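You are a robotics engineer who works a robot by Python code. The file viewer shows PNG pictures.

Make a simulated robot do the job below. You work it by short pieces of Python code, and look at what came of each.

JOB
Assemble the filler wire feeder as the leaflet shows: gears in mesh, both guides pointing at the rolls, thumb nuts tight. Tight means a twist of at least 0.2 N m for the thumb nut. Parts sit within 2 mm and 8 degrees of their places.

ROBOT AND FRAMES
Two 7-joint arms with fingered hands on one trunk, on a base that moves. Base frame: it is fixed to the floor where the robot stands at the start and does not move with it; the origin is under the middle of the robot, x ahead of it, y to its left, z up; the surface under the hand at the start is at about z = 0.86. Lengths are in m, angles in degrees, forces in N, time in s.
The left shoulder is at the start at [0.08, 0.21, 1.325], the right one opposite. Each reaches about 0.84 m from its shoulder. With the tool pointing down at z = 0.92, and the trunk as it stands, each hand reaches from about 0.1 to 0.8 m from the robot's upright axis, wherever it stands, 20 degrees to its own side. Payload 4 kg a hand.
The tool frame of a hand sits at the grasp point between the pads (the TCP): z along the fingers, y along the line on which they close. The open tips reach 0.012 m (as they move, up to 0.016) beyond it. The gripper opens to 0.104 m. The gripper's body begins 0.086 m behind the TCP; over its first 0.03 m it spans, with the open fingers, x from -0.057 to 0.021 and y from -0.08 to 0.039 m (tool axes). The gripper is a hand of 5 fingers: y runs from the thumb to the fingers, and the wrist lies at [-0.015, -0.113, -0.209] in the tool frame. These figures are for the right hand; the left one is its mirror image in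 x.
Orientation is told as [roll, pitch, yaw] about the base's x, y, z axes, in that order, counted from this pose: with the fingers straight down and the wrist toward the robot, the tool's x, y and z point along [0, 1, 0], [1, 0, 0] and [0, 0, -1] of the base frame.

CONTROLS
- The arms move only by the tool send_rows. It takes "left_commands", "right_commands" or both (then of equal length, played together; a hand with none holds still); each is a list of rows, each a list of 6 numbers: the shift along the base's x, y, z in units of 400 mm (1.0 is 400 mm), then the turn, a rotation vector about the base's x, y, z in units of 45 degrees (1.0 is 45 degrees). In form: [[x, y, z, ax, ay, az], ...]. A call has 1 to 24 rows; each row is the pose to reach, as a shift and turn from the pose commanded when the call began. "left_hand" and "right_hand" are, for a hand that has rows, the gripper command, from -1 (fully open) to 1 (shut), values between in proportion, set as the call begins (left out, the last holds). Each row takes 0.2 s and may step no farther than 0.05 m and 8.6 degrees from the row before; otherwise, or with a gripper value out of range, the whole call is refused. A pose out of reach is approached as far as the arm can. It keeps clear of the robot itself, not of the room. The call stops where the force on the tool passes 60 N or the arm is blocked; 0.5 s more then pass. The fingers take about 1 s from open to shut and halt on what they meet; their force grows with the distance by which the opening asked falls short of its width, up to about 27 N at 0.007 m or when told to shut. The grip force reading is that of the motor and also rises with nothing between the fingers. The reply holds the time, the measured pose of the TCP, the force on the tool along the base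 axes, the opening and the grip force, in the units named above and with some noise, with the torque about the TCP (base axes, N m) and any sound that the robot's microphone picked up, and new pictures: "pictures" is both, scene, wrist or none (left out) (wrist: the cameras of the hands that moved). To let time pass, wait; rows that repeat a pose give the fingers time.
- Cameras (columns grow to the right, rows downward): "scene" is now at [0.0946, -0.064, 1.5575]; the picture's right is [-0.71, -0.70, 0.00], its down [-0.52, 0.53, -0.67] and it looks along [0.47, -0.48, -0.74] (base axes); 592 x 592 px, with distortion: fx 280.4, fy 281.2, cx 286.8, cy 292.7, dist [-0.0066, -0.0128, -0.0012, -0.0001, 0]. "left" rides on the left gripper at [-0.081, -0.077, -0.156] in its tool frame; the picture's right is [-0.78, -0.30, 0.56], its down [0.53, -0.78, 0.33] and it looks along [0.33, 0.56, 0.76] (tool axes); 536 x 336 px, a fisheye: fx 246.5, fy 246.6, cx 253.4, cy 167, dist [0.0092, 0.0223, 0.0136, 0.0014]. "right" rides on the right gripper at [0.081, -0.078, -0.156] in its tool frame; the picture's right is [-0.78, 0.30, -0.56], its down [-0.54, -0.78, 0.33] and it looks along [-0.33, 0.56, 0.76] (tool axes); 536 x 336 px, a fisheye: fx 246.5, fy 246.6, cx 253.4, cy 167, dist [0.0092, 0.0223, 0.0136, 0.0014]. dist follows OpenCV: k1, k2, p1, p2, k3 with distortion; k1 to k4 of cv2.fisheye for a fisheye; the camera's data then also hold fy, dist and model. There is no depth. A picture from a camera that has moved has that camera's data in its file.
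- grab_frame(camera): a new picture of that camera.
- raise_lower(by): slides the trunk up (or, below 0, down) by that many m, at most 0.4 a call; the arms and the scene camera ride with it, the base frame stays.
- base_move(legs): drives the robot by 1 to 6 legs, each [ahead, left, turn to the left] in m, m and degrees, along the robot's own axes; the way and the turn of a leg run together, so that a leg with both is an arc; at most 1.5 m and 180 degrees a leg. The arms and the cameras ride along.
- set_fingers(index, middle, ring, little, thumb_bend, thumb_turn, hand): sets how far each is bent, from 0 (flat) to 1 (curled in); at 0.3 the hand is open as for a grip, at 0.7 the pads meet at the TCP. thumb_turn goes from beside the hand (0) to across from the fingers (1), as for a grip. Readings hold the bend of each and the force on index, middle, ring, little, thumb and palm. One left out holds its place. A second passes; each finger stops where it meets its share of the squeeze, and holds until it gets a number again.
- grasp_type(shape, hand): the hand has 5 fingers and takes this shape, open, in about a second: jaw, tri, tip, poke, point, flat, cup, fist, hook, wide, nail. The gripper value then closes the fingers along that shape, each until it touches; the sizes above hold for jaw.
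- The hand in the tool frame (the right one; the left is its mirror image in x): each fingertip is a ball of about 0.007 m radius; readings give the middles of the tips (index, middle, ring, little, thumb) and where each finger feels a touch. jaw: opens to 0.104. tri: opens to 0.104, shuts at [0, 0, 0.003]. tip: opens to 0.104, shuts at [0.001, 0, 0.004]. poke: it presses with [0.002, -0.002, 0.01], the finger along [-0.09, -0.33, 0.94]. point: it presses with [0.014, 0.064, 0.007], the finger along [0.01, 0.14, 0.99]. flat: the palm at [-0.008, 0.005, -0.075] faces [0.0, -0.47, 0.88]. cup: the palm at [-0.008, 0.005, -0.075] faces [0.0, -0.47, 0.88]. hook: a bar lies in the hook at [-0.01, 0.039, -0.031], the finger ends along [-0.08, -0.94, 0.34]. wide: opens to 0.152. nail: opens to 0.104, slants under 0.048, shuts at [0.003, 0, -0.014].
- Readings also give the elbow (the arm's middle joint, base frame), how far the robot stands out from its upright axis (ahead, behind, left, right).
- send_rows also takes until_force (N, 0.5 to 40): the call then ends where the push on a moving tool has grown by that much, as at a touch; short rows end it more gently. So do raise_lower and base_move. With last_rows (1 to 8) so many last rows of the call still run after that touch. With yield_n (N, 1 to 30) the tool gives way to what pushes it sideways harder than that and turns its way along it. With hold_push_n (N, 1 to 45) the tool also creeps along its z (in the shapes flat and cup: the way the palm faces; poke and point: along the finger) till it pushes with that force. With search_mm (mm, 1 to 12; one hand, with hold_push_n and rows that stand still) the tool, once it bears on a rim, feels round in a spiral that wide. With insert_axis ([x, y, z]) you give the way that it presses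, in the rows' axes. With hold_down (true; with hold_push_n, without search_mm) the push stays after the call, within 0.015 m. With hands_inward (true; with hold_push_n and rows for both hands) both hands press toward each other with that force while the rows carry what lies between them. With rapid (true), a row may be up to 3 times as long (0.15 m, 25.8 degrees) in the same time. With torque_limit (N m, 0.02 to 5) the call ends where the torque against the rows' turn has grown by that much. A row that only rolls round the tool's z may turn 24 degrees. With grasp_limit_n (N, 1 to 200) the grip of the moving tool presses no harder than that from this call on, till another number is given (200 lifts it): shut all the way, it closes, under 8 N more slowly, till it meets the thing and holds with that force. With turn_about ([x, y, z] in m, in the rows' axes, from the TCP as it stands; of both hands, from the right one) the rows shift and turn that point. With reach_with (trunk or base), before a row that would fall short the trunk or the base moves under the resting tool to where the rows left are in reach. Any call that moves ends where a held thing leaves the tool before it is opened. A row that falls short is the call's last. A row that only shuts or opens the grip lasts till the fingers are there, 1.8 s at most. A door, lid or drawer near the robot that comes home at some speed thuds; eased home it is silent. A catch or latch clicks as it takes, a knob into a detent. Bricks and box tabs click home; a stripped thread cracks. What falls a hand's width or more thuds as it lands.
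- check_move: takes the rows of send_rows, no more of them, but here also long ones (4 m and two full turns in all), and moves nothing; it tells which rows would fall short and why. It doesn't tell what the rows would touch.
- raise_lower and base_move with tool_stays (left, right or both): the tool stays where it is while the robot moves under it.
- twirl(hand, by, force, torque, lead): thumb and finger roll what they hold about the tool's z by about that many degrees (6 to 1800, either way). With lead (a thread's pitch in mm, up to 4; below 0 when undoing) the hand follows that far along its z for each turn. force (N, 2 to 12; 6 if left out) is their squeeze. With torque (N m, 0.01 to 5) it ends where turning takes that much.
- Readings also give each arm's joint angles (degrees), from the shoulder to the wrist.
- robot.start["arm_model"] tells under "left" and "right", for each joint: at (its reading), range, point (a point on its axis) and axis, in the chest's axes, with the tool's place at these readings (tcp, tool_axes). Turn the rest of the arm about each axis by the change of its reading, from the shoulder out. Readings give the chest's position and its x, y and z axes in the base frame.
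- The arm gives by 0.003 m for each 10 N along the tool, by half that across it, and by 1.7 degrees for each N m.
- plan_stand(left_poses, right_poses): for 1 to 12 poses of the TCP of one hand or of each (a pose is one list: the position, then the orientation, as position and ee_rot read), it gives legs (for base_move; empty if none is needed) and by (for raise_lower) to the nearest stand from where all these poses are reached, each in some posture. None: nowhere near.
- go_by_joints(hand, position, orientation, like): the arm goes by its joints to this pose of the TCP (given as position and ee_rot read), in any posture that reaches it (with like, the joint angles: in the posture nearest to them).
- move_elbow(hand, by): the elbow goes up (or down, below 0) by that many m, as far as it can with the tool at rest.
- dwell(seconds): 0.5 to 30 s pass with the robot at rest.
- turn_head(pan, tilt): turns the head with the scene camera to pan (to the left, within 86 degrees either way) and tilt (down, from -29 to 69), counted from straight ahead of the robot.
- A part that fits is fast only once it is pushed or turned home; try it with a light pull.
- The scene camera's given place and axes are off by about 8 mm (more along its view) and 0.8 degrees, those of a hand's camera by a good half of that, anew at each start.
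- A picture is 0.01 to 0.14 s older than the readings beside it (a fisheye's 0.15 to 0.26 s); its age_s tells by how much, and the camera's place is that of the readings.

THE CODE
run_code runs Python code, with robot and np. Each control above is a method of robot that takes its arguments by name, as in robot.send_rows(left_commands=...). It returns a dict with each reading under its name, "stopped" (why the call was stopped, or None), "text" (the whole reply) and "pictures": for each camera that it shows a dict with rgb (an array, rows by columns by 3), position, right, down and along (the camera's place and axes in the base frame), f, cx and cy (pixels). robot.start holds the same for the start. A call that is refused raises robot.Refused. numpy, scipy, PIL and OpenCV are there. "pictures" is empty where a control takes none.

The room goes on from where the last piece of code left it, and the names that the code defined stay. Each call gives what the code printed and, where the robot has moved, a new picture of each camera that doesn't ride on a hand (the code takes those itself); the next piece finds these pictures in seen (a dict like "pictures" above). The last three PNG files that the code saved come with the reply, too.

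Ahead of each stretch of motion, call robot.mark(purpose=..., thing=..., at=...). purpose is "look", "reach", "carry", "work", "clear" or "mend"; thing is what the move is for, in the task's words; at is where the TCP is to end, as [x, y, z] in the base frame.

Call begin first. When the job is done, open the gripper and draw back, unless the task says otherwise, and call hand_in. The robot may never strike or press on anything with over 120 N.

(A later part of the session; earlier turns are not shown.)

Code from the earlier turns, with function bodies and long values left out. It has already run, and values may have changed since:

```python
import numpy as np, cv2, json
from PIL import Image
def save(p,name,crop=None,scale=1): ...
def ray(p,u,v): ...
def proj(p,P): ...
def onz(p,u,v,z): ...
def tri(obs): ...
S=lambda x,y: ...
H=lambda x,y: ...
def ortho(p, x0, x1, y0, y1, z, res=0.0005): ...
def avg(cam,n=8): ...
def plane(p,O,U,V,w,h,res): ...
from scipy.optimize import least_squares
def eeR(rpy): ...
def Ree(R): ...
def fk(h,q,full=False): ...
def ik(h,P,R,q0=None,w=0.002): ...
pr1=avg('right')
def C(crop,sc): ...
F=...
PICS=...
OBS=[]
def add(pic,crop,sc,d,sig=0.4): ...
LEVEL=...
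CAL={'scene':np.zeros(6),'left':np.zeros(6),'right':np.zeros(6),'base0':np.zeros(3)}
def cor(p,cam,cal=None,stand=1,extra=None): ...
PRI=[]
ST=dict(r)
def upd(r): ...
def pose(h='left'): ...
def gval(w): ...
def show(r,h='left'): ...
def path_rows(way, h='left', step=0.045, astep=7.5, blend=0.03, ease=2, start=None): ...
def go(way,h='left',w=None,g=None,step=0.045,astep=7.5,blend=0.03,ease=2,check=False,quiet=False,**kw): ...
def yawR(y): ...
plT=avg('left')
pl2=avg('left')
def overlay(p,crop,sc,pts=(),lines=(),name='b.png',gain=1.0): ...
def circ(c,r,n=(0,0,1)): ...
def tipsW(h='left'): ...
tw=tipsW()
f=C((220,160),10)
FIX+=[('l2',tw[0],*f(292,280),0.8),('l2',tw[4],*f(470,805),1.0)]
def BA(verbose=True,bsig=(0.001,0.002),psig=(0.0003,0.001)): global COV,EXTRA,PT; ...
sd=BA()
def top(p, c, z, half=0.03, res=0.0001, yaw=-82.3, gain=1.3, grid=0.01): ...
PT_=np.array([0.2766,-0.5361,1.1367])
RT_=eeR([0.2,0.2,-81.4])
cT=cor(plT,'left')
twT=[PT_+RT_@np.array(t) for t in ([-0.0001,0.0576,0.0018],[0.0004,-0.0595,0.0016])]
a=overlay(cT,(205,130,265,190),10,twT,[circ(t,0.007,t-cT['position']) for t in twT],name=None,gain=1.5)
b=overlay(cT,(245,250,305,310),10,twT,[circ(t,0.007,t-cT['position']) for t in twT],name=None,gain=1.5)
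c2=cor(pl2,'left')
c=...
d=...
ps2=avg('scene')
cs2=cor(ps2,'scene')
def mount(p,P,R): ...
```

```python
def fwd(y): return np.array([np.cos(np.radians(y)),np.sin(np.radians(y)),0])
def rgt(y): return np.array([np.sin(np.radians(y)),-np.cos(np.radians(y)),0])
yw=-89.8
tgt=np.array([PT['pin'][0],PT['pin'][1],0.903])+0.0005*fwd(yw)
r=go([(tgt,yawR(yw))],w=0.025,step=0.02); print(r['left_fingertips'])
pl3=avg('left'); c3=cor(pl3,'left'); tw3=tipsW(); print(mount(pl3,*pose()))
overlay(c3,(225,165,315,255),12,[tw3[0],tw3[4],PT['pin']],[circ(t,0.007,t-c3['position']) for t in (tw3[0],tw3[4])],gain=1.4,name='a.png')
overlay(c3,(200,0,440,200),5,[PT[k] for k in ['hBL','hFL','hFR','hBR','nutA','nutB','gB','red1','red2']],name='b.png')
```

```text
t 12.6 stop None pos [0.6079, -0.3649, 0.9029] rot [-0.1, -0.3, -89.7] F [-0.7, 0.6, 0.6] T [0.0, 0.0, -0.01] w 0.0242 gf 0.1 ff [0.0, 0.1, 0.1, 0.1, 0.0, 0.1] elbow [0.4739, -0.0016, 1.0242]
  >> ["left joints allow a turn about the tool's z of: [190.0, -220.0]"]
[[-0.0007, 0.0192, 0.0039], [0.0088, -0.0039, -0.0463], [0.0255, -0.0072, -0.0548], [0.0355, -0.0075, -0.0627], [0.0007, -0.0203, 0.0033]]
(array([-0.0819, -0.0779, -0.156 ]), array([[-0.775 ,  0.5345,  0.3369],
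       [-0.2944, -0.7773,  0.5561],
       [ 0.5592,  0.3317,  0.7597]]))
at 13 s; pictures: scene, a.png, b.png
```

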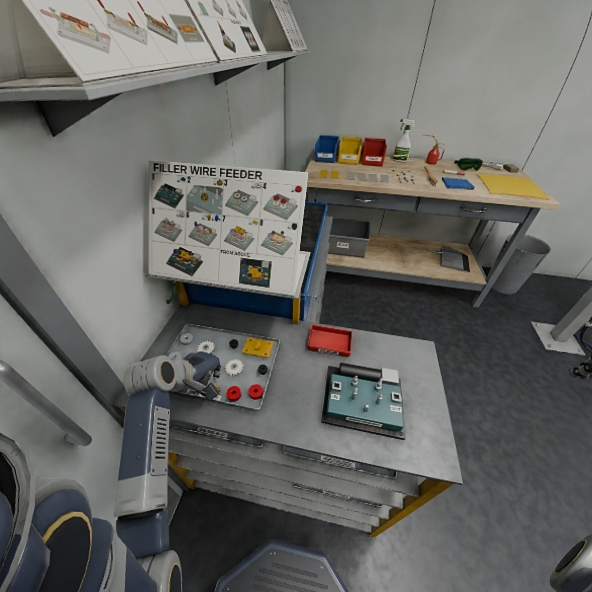

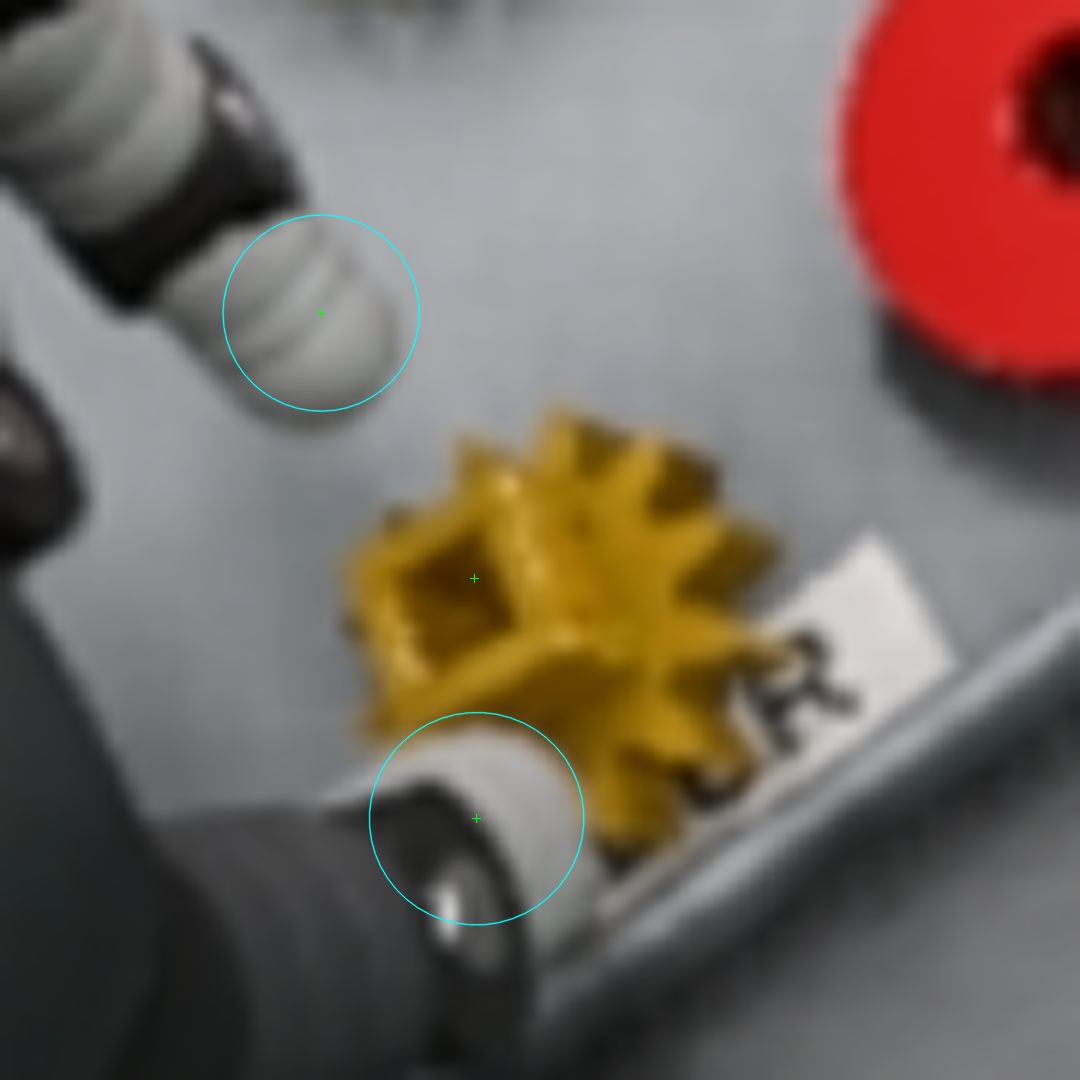

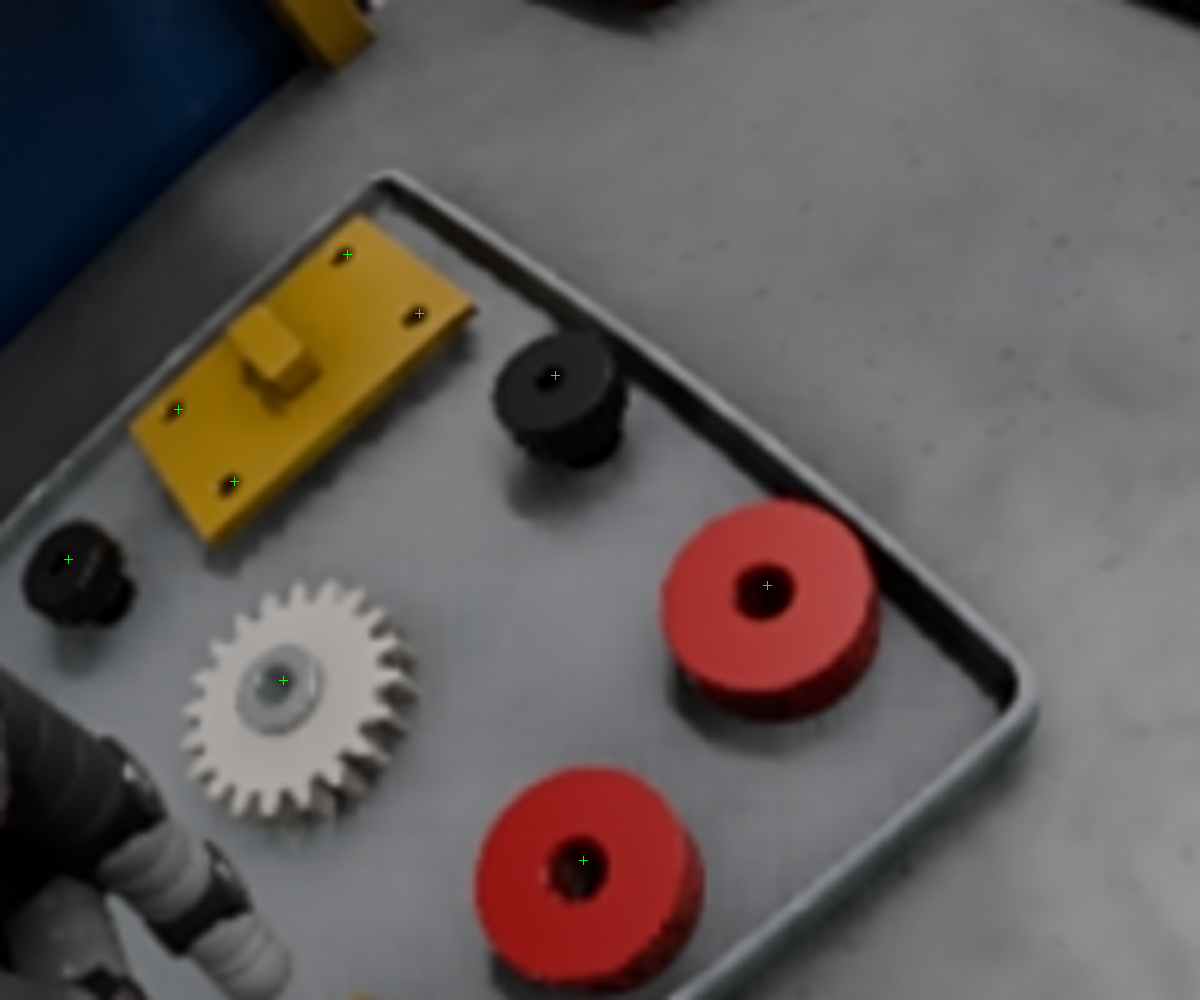

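```python
MTp=np.array([-0.0816,-0.0772,-0.1554])
M_=np.array([[-0.7758,0.5345,0.3354],[-0.2947,-0.7769,0.5564],[0.5579,0.3328,0.7602]]); u_,_,v_=np.linalg.svd(M_); MTr=u_@v_
def toolpose(p):
    M=np.stack([p['right'],p['down'],p['along']],1); u,_,vt=np.linalg.svd(M); M=u@vt
    R=M@MTr.T; return np.array(p['position'])-R@MTp,R
def t2w(p,t): P,R=toolpose(p); return P+R@np.array(t)
def toolcam(p):
    q=dict(p); q.update(position=MTp,right=MTr[:,0],down=MTr[:,1],along=MTr[:,2]); return cor(q,'left')
PICS['l3']=(pl3,'left',1); PICS['lT']=(plT,'left',1)
add('l3',(200,0),5,{'hBL':(174,412),'hFL':(230,485),'hFR':(415,317),'hBR':(342,256),'nutA':(61,566),'nutB':(547,379),'gB':(275,686),'red2':(765,590),'red1':(578,869),'tBR':(385,176),'tFR':(1029,688)},0.35)
add('l3',(225,165),12,{'pin':(460,596)},0.3)
add('lT',(295,175),7,{k:v[0] for k,v in F.items()})
FIX.clear()
f=C((220,160),10); FIX+=[('l2',t2w(pl2,[0.0001,0.0246,0.0041]),*f(287,277),0.7),('l2',t2w(pl2,[0.0003,-0.0265,0.0036]),*f(462,822),1.2)]
f=C((225,165),12); FIX+=[('l3',t2w(pl3,[-0.0007,0.0192,0.0039]),*f(305,337),0.7),('l3',t2w(pl3,[0.0007,-0.0203,0.0033]),*f(475,850),1.2)]
FIX+=[('lT',t2w(plT,[-0.0001,0.0576,0.0018]),*C((205,130),10)(310,272),0.7),('lT',t2w(plT,[0.0004,-0.0595,0.0016]),*C((245,250),10)(357,325),1.2)]
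sd=BA(psig=(0.0006,0.0025))
for n in ['pin','red1','gB','hFL','nutB','tFR','shaft','FL','cFL','pBL']: print(n,PT[n],(sd[n]*1000).round(1))
c3=cor(pl3,'left',extra=EXTRA['l3']); tc=toolcam(pl3)
dist=np.linalg.norm(PT['pin']-c3['position']); print('pin in tool',tc['position']+dist*ray(tc,*f(460,596)))
print(toolpose(pl3)[0],Ree(toolpose(pl3)[1]))
save(np.hstack([top(c3,PT['pin'],PT['pin'][2],yaw=yw),top(c3,PT['pin'],PT['pin'][2]-0.012,yaw=yw)]),'a.png')
```

```text
s0 rms 0.2 [] [-0.1  0.1  0.1] [-0.02  0.02 -0.03]
l0 rms 0.14 [] [-0.1 -0.  -0.1] [ 0.03  0.04 -0.04]
r0 rms 0.16 [] [ 0.4 -0.1  0.2] [-0.1  -0.14  0.07]
s1 rms 0.21 [] [-0.1 -0.1 -0. ] [ 0.02 -0.02  0.01]
l1 rms 0.21 [] [-0.  -0.2  0.2] [-0.07  0.    0.06]
r1 rms 0.29 [] [ 0.2  0.3 -0.3] [ 0.13  0.01 -0.02]
l2 rms 0.17 [] [0.  0.5 0.3] [ 0.06 -0.03 -0.02]
l3 rms 0.15 [] [-0.4 -0.3 -0.5] [ 0.03  0.05 -0.09]
lT rms 0.12 [] [-0.  -0.2  0.1] [-0.07  0.01  0.04]
fix l2 [-0.6  0.1]
fix l2 [0.7 0.4]
fix l3 [ 0.1 -0.5]
fix l3 [-0.9 -0.3]
fix lT [0.6 0.4]
fix lT [-0.6  0.8]
cost 50.70939112366764 304
scene [ 5.6073  0.7478 -6.8464] [-0.1871  0.1797  0.3343] sd [2.6 2.7 1.7] [0.2  0.19 0.16]
left [ 0.6005 -0.2036 -4.7797] [-0.1288  0.0057  0.3104] sd [0.5 0.6 1.3] [0.12 0.14 0.13]
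right [-4.5665 -3.7038  1.8139] [ 0.0203  0.3621 -0.7194] sd [1.5 1.4 1.4] [0.17 0.17 0.16]
base0 [ 0.0006 -0.      0.0007]
pin [ 0.6084 -0.3657  0.8869] [1.2 1.  2.2]
red1 [ 0.5544 -0.3776  0.8773] [0.9 0.8 1.6]
gB [ 0.5914 -0.4495  0.8781] [1.  1.1 1.7]
hFL [ 0.5826 -0.5113  0.8776] [1.1 1.1 1.6]
nutB [ 0.5095 -0.4666  0.8859] [0.9 1.  1.6]
tFR [ 0.4754 -0.362   0.8731] [0.8 0.8 1.6]
shaft [ 0.222  -0.4349  0.9232] [0.9 1.  2. ]
FL [ 0.2553 -0.4571  0.9487] [0.9 0.9 1.9]
cFL [ 0.3071 -0.4023  0.8996] [1.  1.  1.8]
pBL [ 0.339  -0.5475  0.8696] [1.  1.3 1.9]
pin in tool [0.001  0.0012 0.016 ]
[ 0.6079 -0.3641  0.9036] [ -0.0038  -0.2888 -89.6684]
at 13 s; pictures: a.png
```

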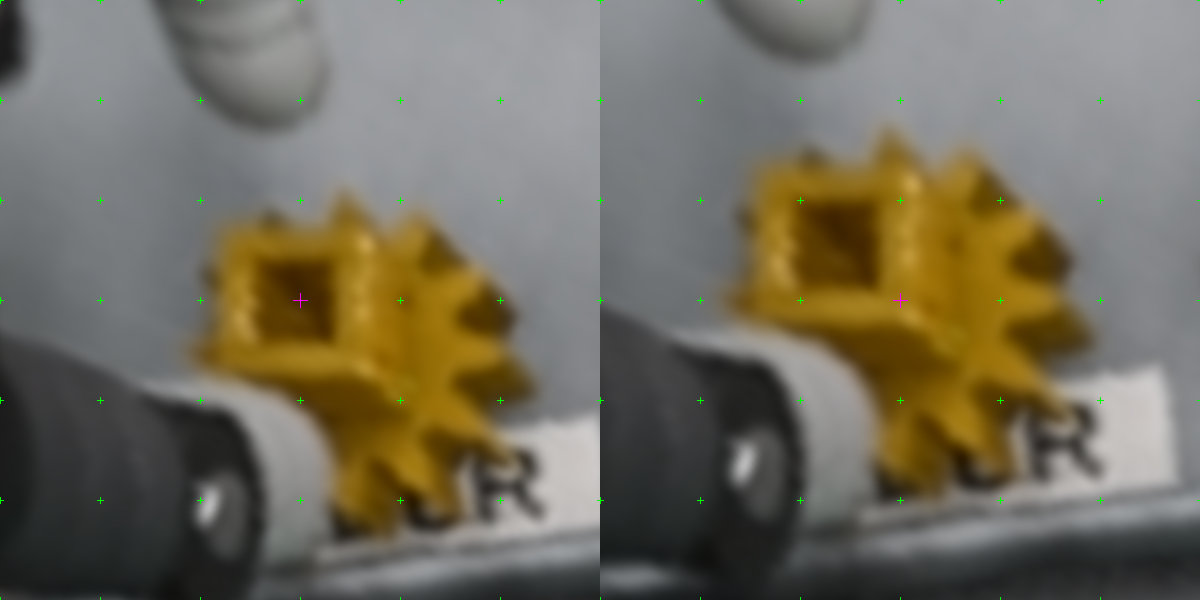

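```python
P,R=pose()
tgt=P+R@np.array([0.0008,0.0012,0.0158])
r=go([(tgt,yawR(-90.5))],step=0.008,ease=1,until_force=3)
def hold(n=1,h='left',g=None,w=None,quiet=False,**kw):
    if w is not None: g=gval(w)
    if g is not None: kw[h+'_hand']=g
    r=upd(robot.send_rows(**{h+'_commands':[[0]*6]*n},**kw))
    if not quiet: show(r,h)
    return r
r=hold(g=1,grasp_limit_n=15); print(r['left_fingertips'])
pl4=avg('left'); GP=pose()
overlay(cor(pl4,'left'),(225,165,315,255),12,gain=1.4,name='a.png')
```

```text
t 13.8 stop None pos [0.6086, -0.3654, 0.8862] rot [0.0, -0.2, -90.6] F [0.5, -0.3, -0.2] T [0.0, 0.0, 0.01] w 0.0242 gf 0.0 ff [0.0, 0.0, 0.0, 0.0, 0.1, 0.1] elbow [0.4717, 0.0016, 1.0264]
  >> ["left joints allow a turn about the tool's z of: [180.0, -210.0]"]
t 14.9 stop None pos [0.6084, -0.3663, 0.8866] rot [0.0, -0.2, -90.6] F [-0.2, -0.3, -0.1] T [-0.02, 0.02, -0.01] w 0.0095 gf 15.6 ff [12.4, 0.1, 0.0, 0.0, 12.4, 0.0] elbow [0.4717, 0.0016, 1.0264]
  >> ['left_mean force: [-0.1, -0.16, 0.33]', 'left_touch: [[-0.004, 0.0064, 0.0037], -, -, -, [-0.0012, -0.0089, 0.0037]]', 'right_mean force: [-0.04, -0.03, 0.05]', "left joints allow a turn about the tool's z of: [180.0, -210.0]"]
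[[-0.004, 0.0102, 0.0035], [0.009, -0.0044, -0.0495], [0.0245, -0.0066, -0.0577], [0.0361, -0.0085, -0.0632], [-0.0009, -0.014, 0.0025]]
at 15 s; pictures: scene, a.png
```

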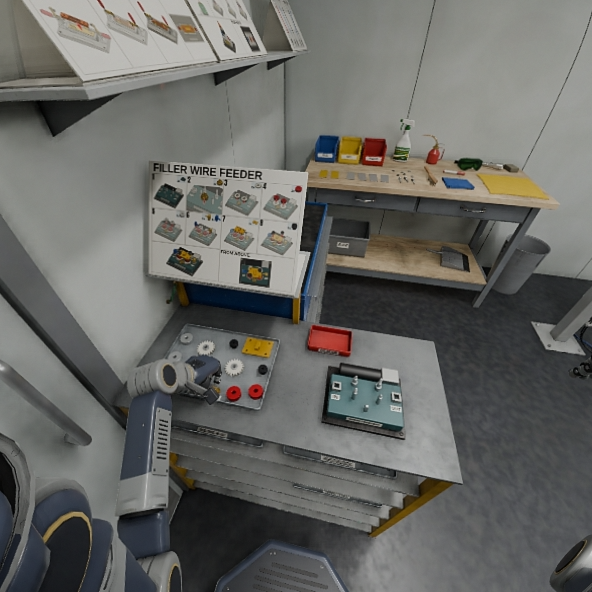

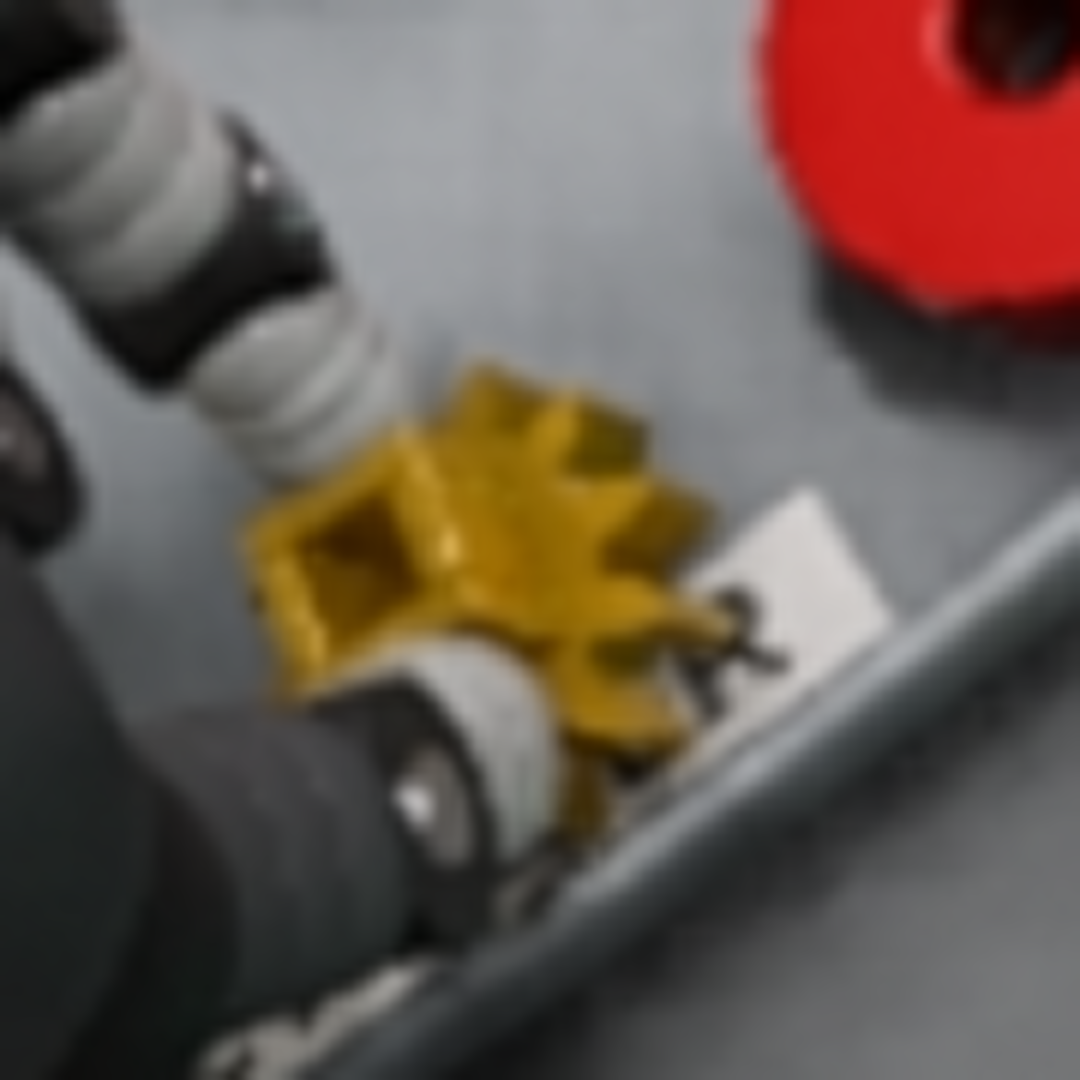

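```python
P,R=pose()
robot.mark(purpose='carry',thing='brass pinion',at=[float(PT['shaft'][0]),float(PT['shaft'][1]),0.922])
hov=np.array([PT['shaft'][0],PT['shaft'][1],0.982])
r=go([(P+[0,0,0.07],None),(hov+[0.10,0.015,0.008],yawR(-82.3)),(hov,yawR(-82.3))],blend=0.05); print(r['left_fingertips'],r['left_joint angles'])
pl5=avg('left'); c5=cor(pl5,'left')
overlay(c5,(225,165,325,265),11,[PT['shaft']],gain=1.3,name='a.png')
overlay(c5,(180,70,440,290),5,[PT[k] for k in ['shaft','FL','FR','BL','BR','IN','OUT','lIN','lOUT','cFR','cBR','gb1','gb2','gb3','gb4']],name='b.png')
```

```text
t 17.5 stop stopped in row 11 (left hand): the held thing left the tool; the commanded pose is now the measured one pos [0.3424, -0.4133, 0.9884] rot [0.1, 0.2, -83.2] F [0.2, 0.5, -0.3] T [-0.04, -0.03, 0.01] w 0.0001 gf 5.8 ff [0.0, 0.0, 0.0, 0.0, 0.0, 0.1] elbow [0.4712, -0.0819, 1.0325]
  >> ["left joints allow a turn about the tool's z of: [220.0, -160.0]", 'heard: thud, thud', 'stopped in row 11 (left hand): the held thing left the tool; the commanded pose is now the measured one']
[[-0.0012, 0.005, 0.0047], [0.0091, -0.0023, -0.0474], [0.0251, -0.0067, -0.0561], [0.0359, -0.0089, -0.062], [-0.0012, -0.0079, 0.0033]] [-20.7, 17.4, -16.2, 102.8, -15.9, -88.6, 31.6]
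at 19 s; pictures: scene, a.png, b.png
```

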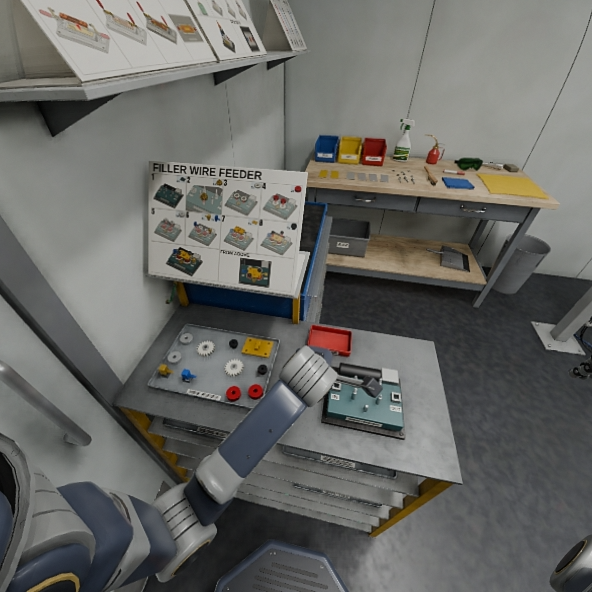

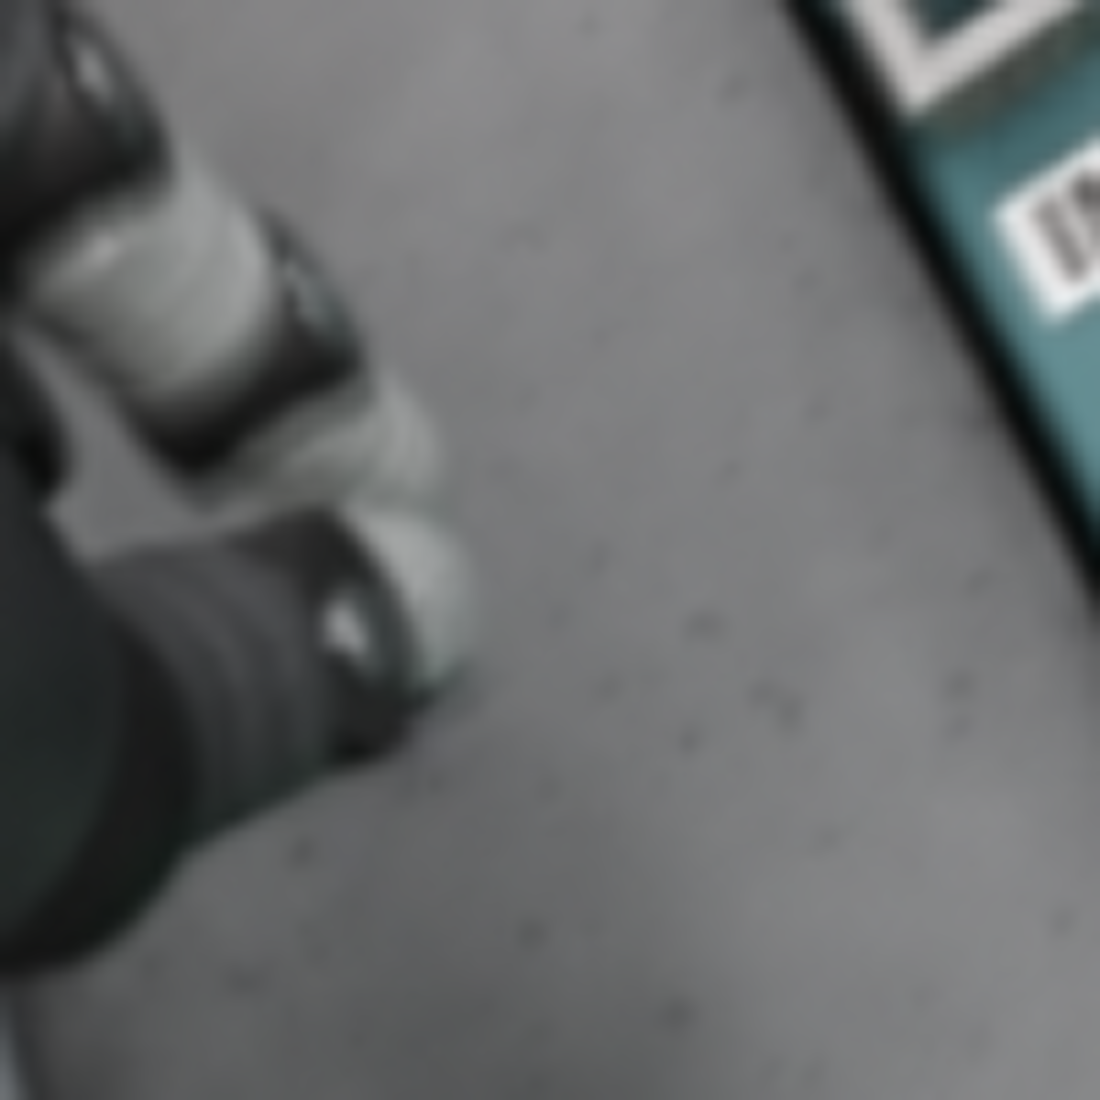

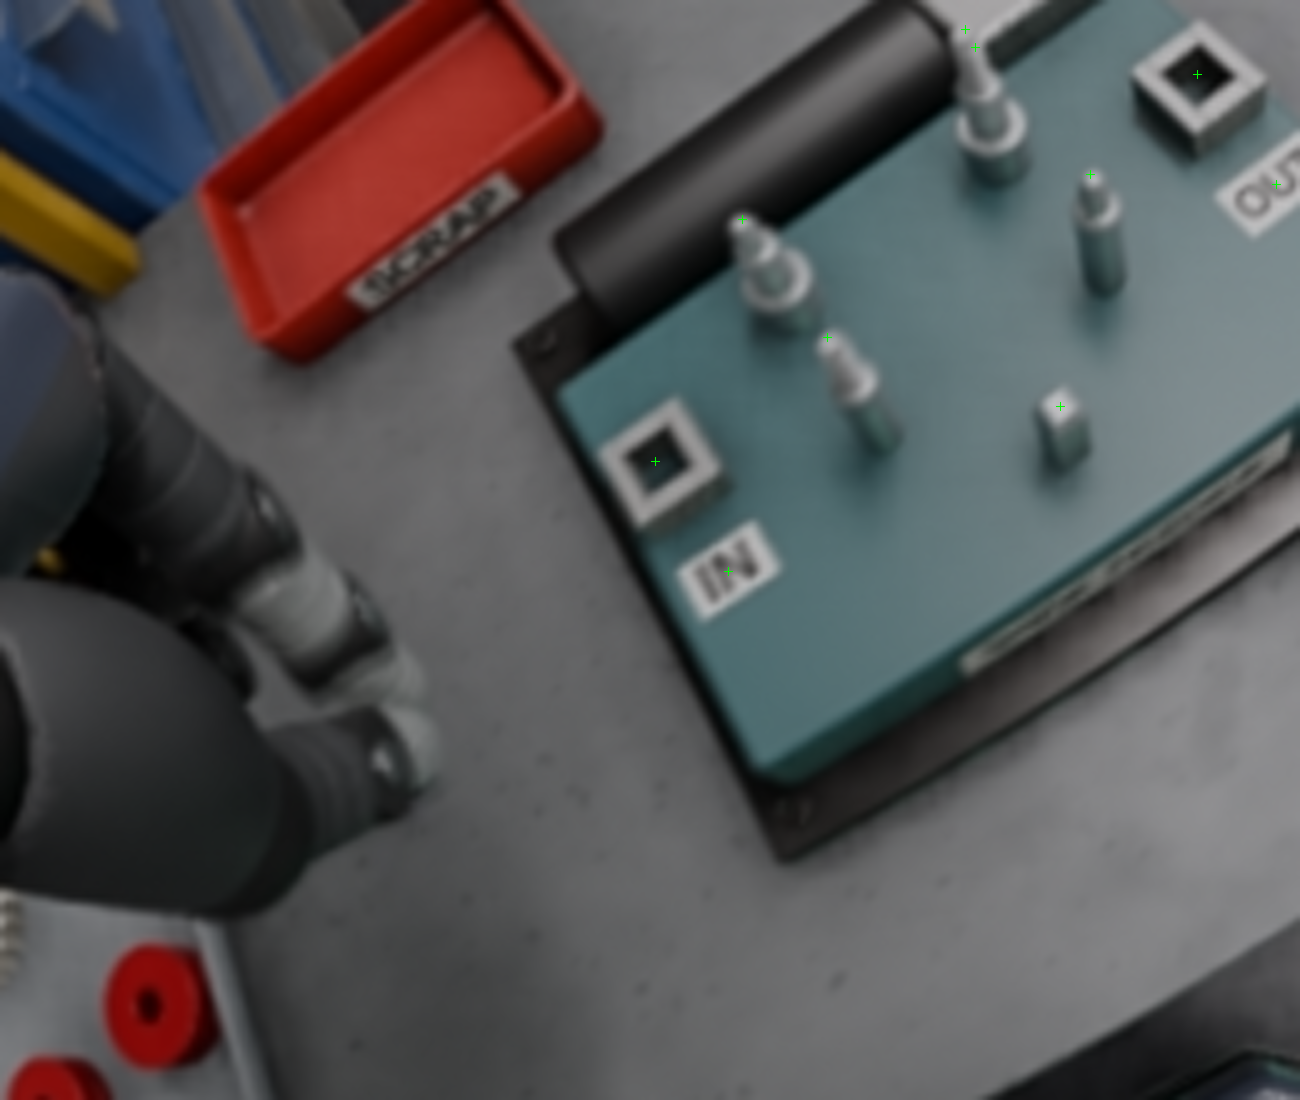

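```python
ps5=avg('scene'); pl5=avg('left'); pr5=avg('right')
save(np.clip(ps5['rgb']*1.3,0,255),'a.png',(100,300,480,592),3.5); save(np.clip(pl5['rgb']*1.3,0,255),'b.png',None,2.5); save(np.clip(pr5['rgb']*1.3,0,255),'c.png',None,2.5)
```

```text
at 19 s; pictures: a.png, b.png, c.png
```

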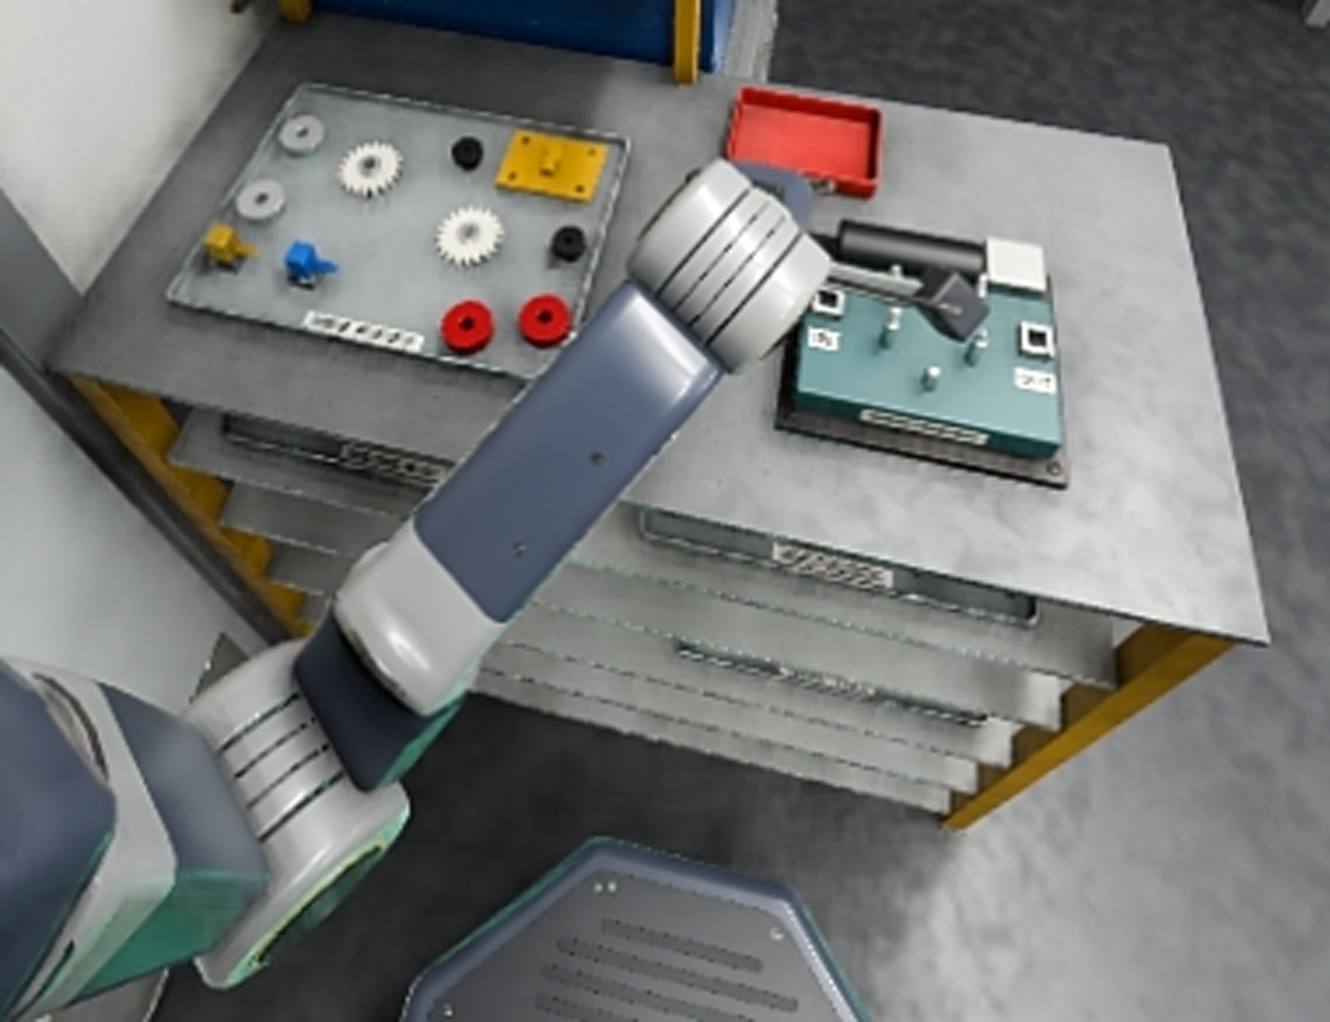

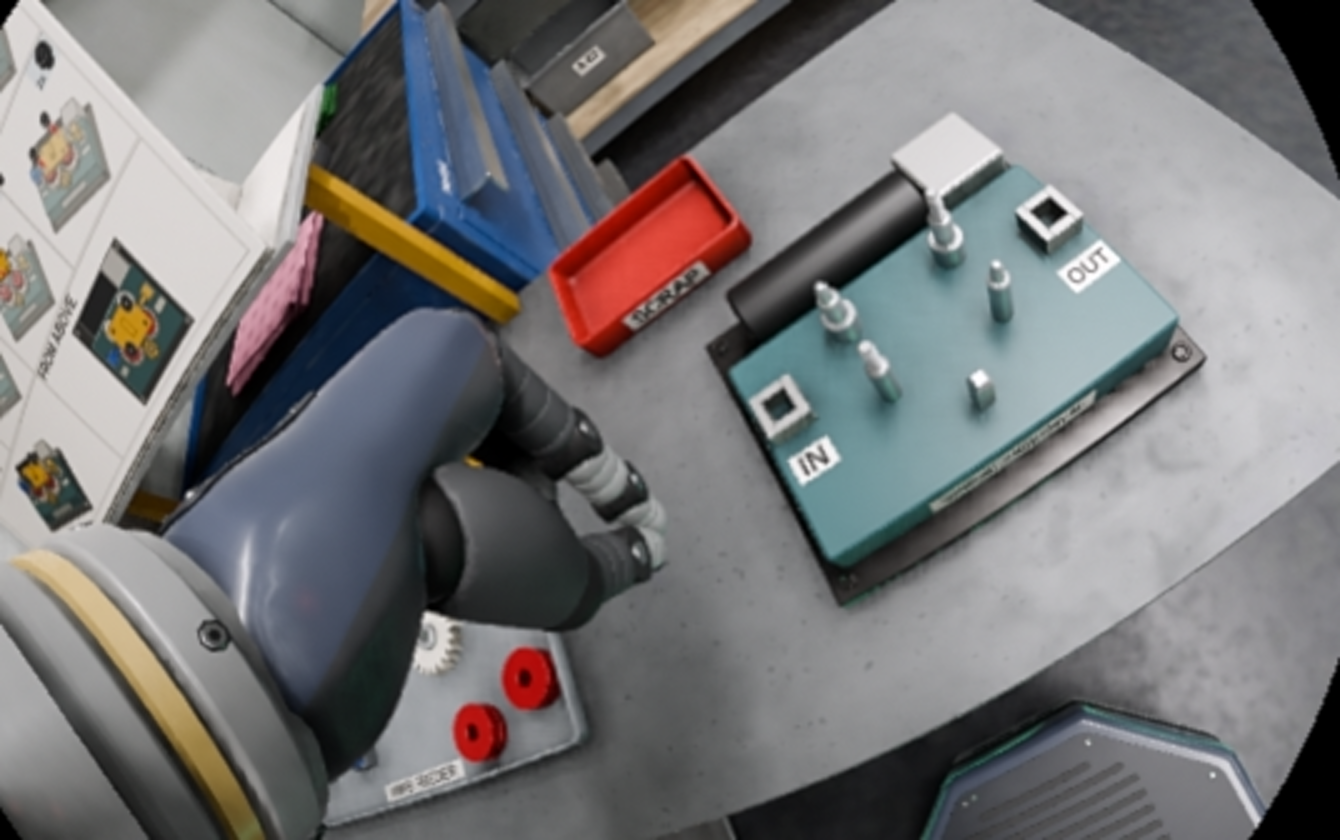

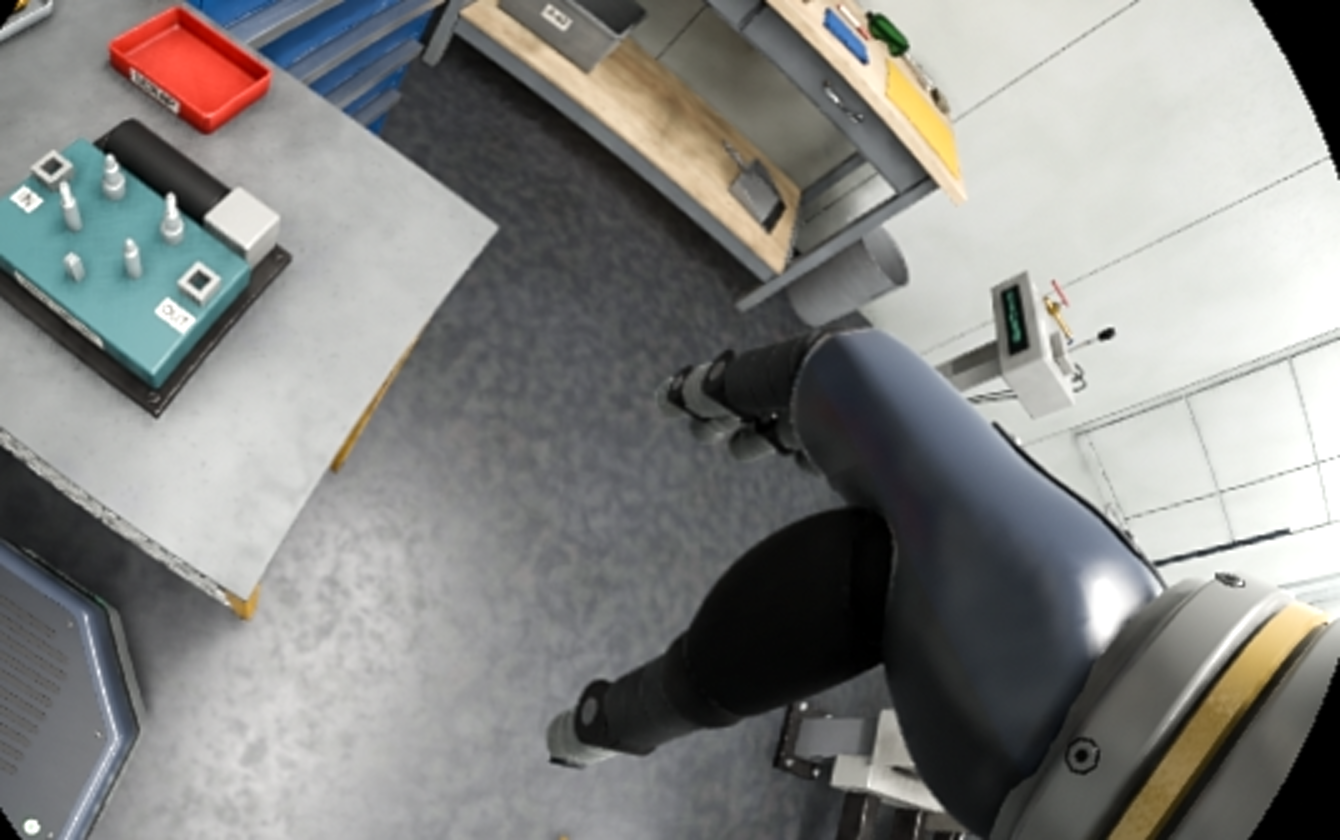

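```python
def nd(a,b):
    a=a['rgb']; b=b['rgb']; g=np.median(b/np.maximum(a,1),axis=(0,1)); return np.clip(np.abs(a*g-b)*5,0,255)
save(nd(ps2,ps5),'a.png',None,2); save(nd(pr1,pr5),'b.png',None,2)
save(np.vstack([ortho(cor(p,c),0.0,0.85,-0.75,-0.25,0.865,0.001) for p,c in [(ps5,'scene'),(pl5,'left'),(pr5,'right')]]),'c.png')
```

```text
at 19 s; pictures: a.png, b.png, c.png
```

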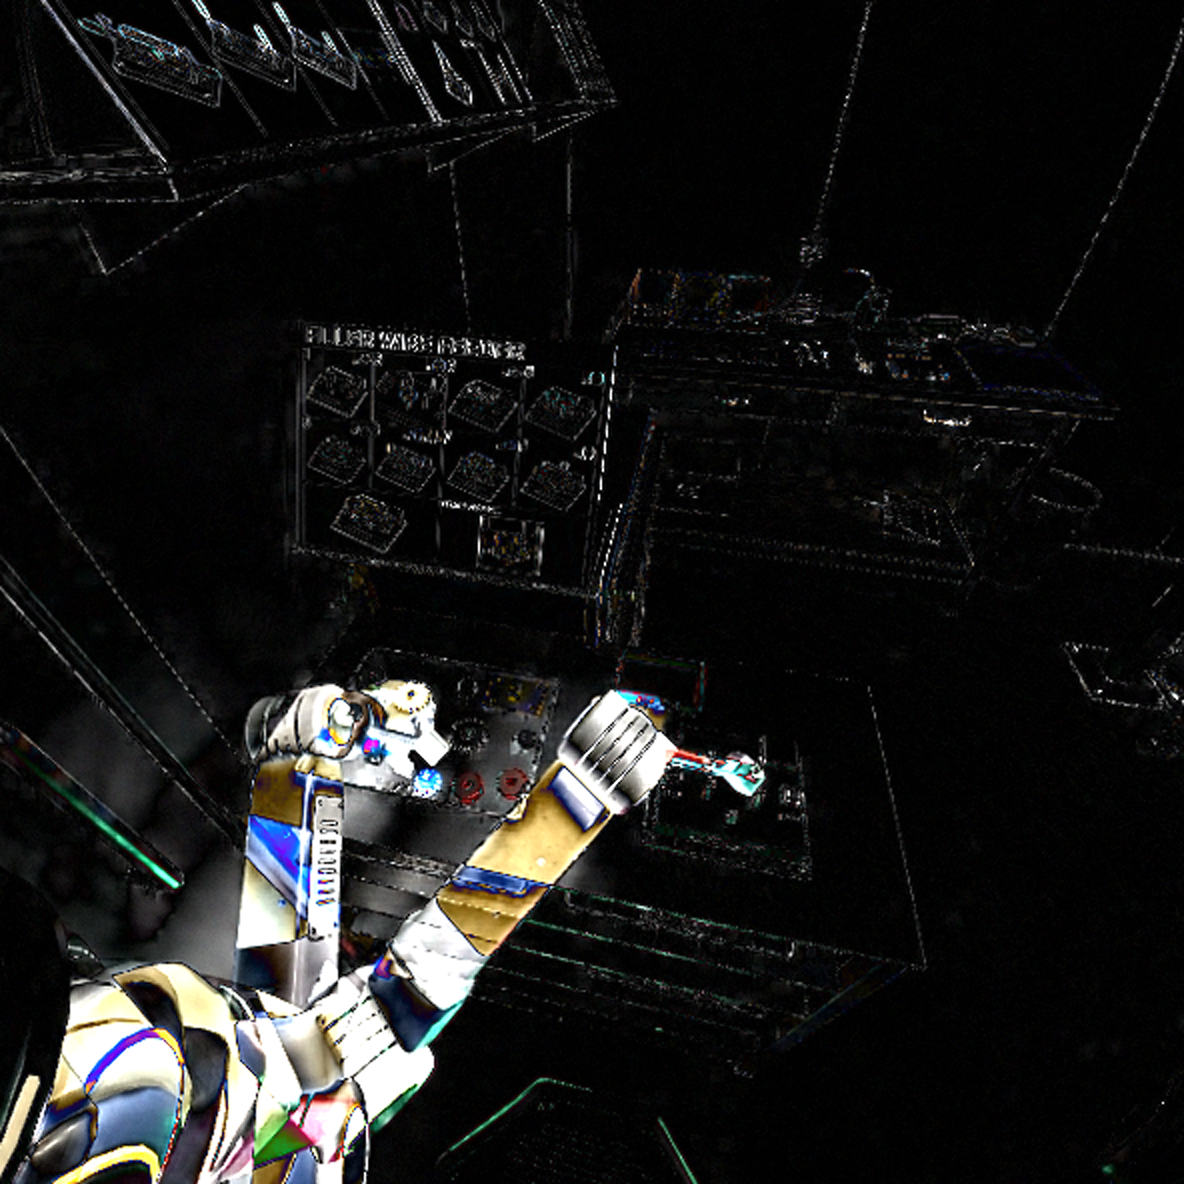

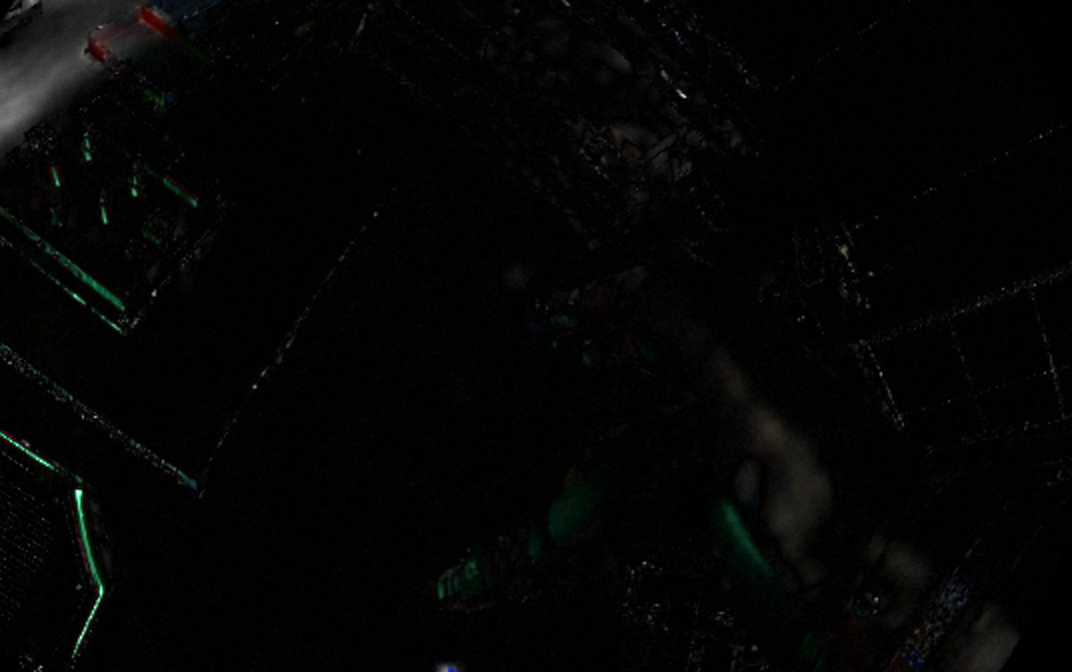

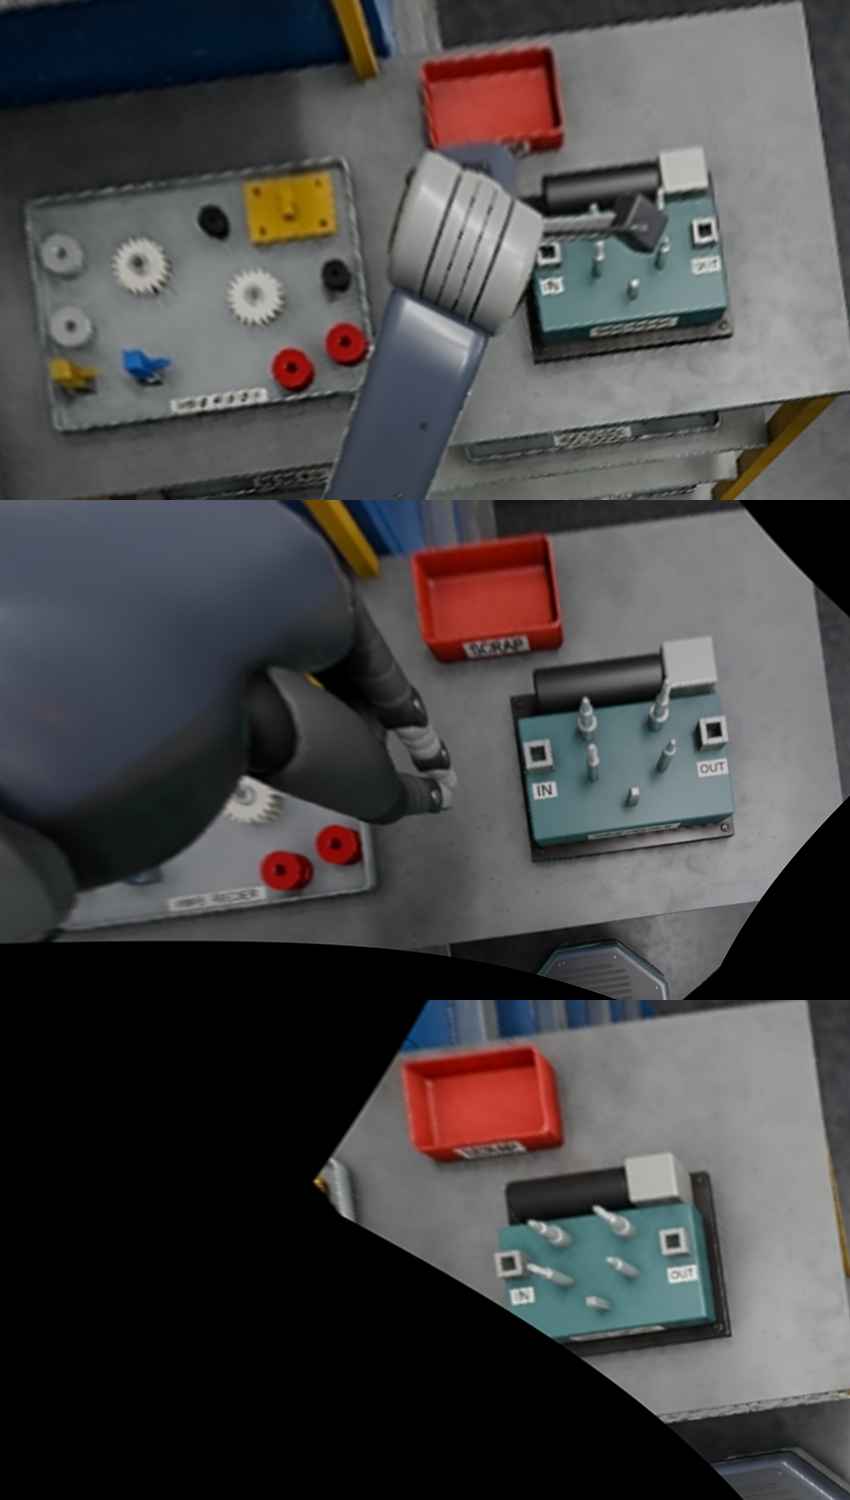

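```python
cr5=cor(pr5,'right'); G=onz(cr5,225,335,0.01); print(G)
save(np.clip(pr5['rgb']*1.3,0,255),'a.png',(195,296,255,336),12)
d=G[:2]-np.array(ST['robot x, y, heading'][:2]); print('bearing',np.degrees(np.arctan2(d[1],d[0]))-ST['robot x, y, heading'][2]-360,np.linalg.norm(d))
robot.mark(purpose='mend',thing='dropped brass pinion',at=[float(v) for v in ST['left_position']])
r=upd(robot.turn_head(pan=-85,tilt=50)); print(r['head pan, tilt'])
ps6=avg('scene'); save(np.clip(ps6['rgb']*1.2,0,255),'b.png',None,2); print(proj(cor(ps6,'scene'),G))
```

```text
[-0.8274 -0.3389  0.01  ]
bearing -439.6277724504448 1.1545598824160572
[-85.0, 49.9]
[[273.2167 319.0321]]
at 22 s; pictures: scene, a.png, b.png
```

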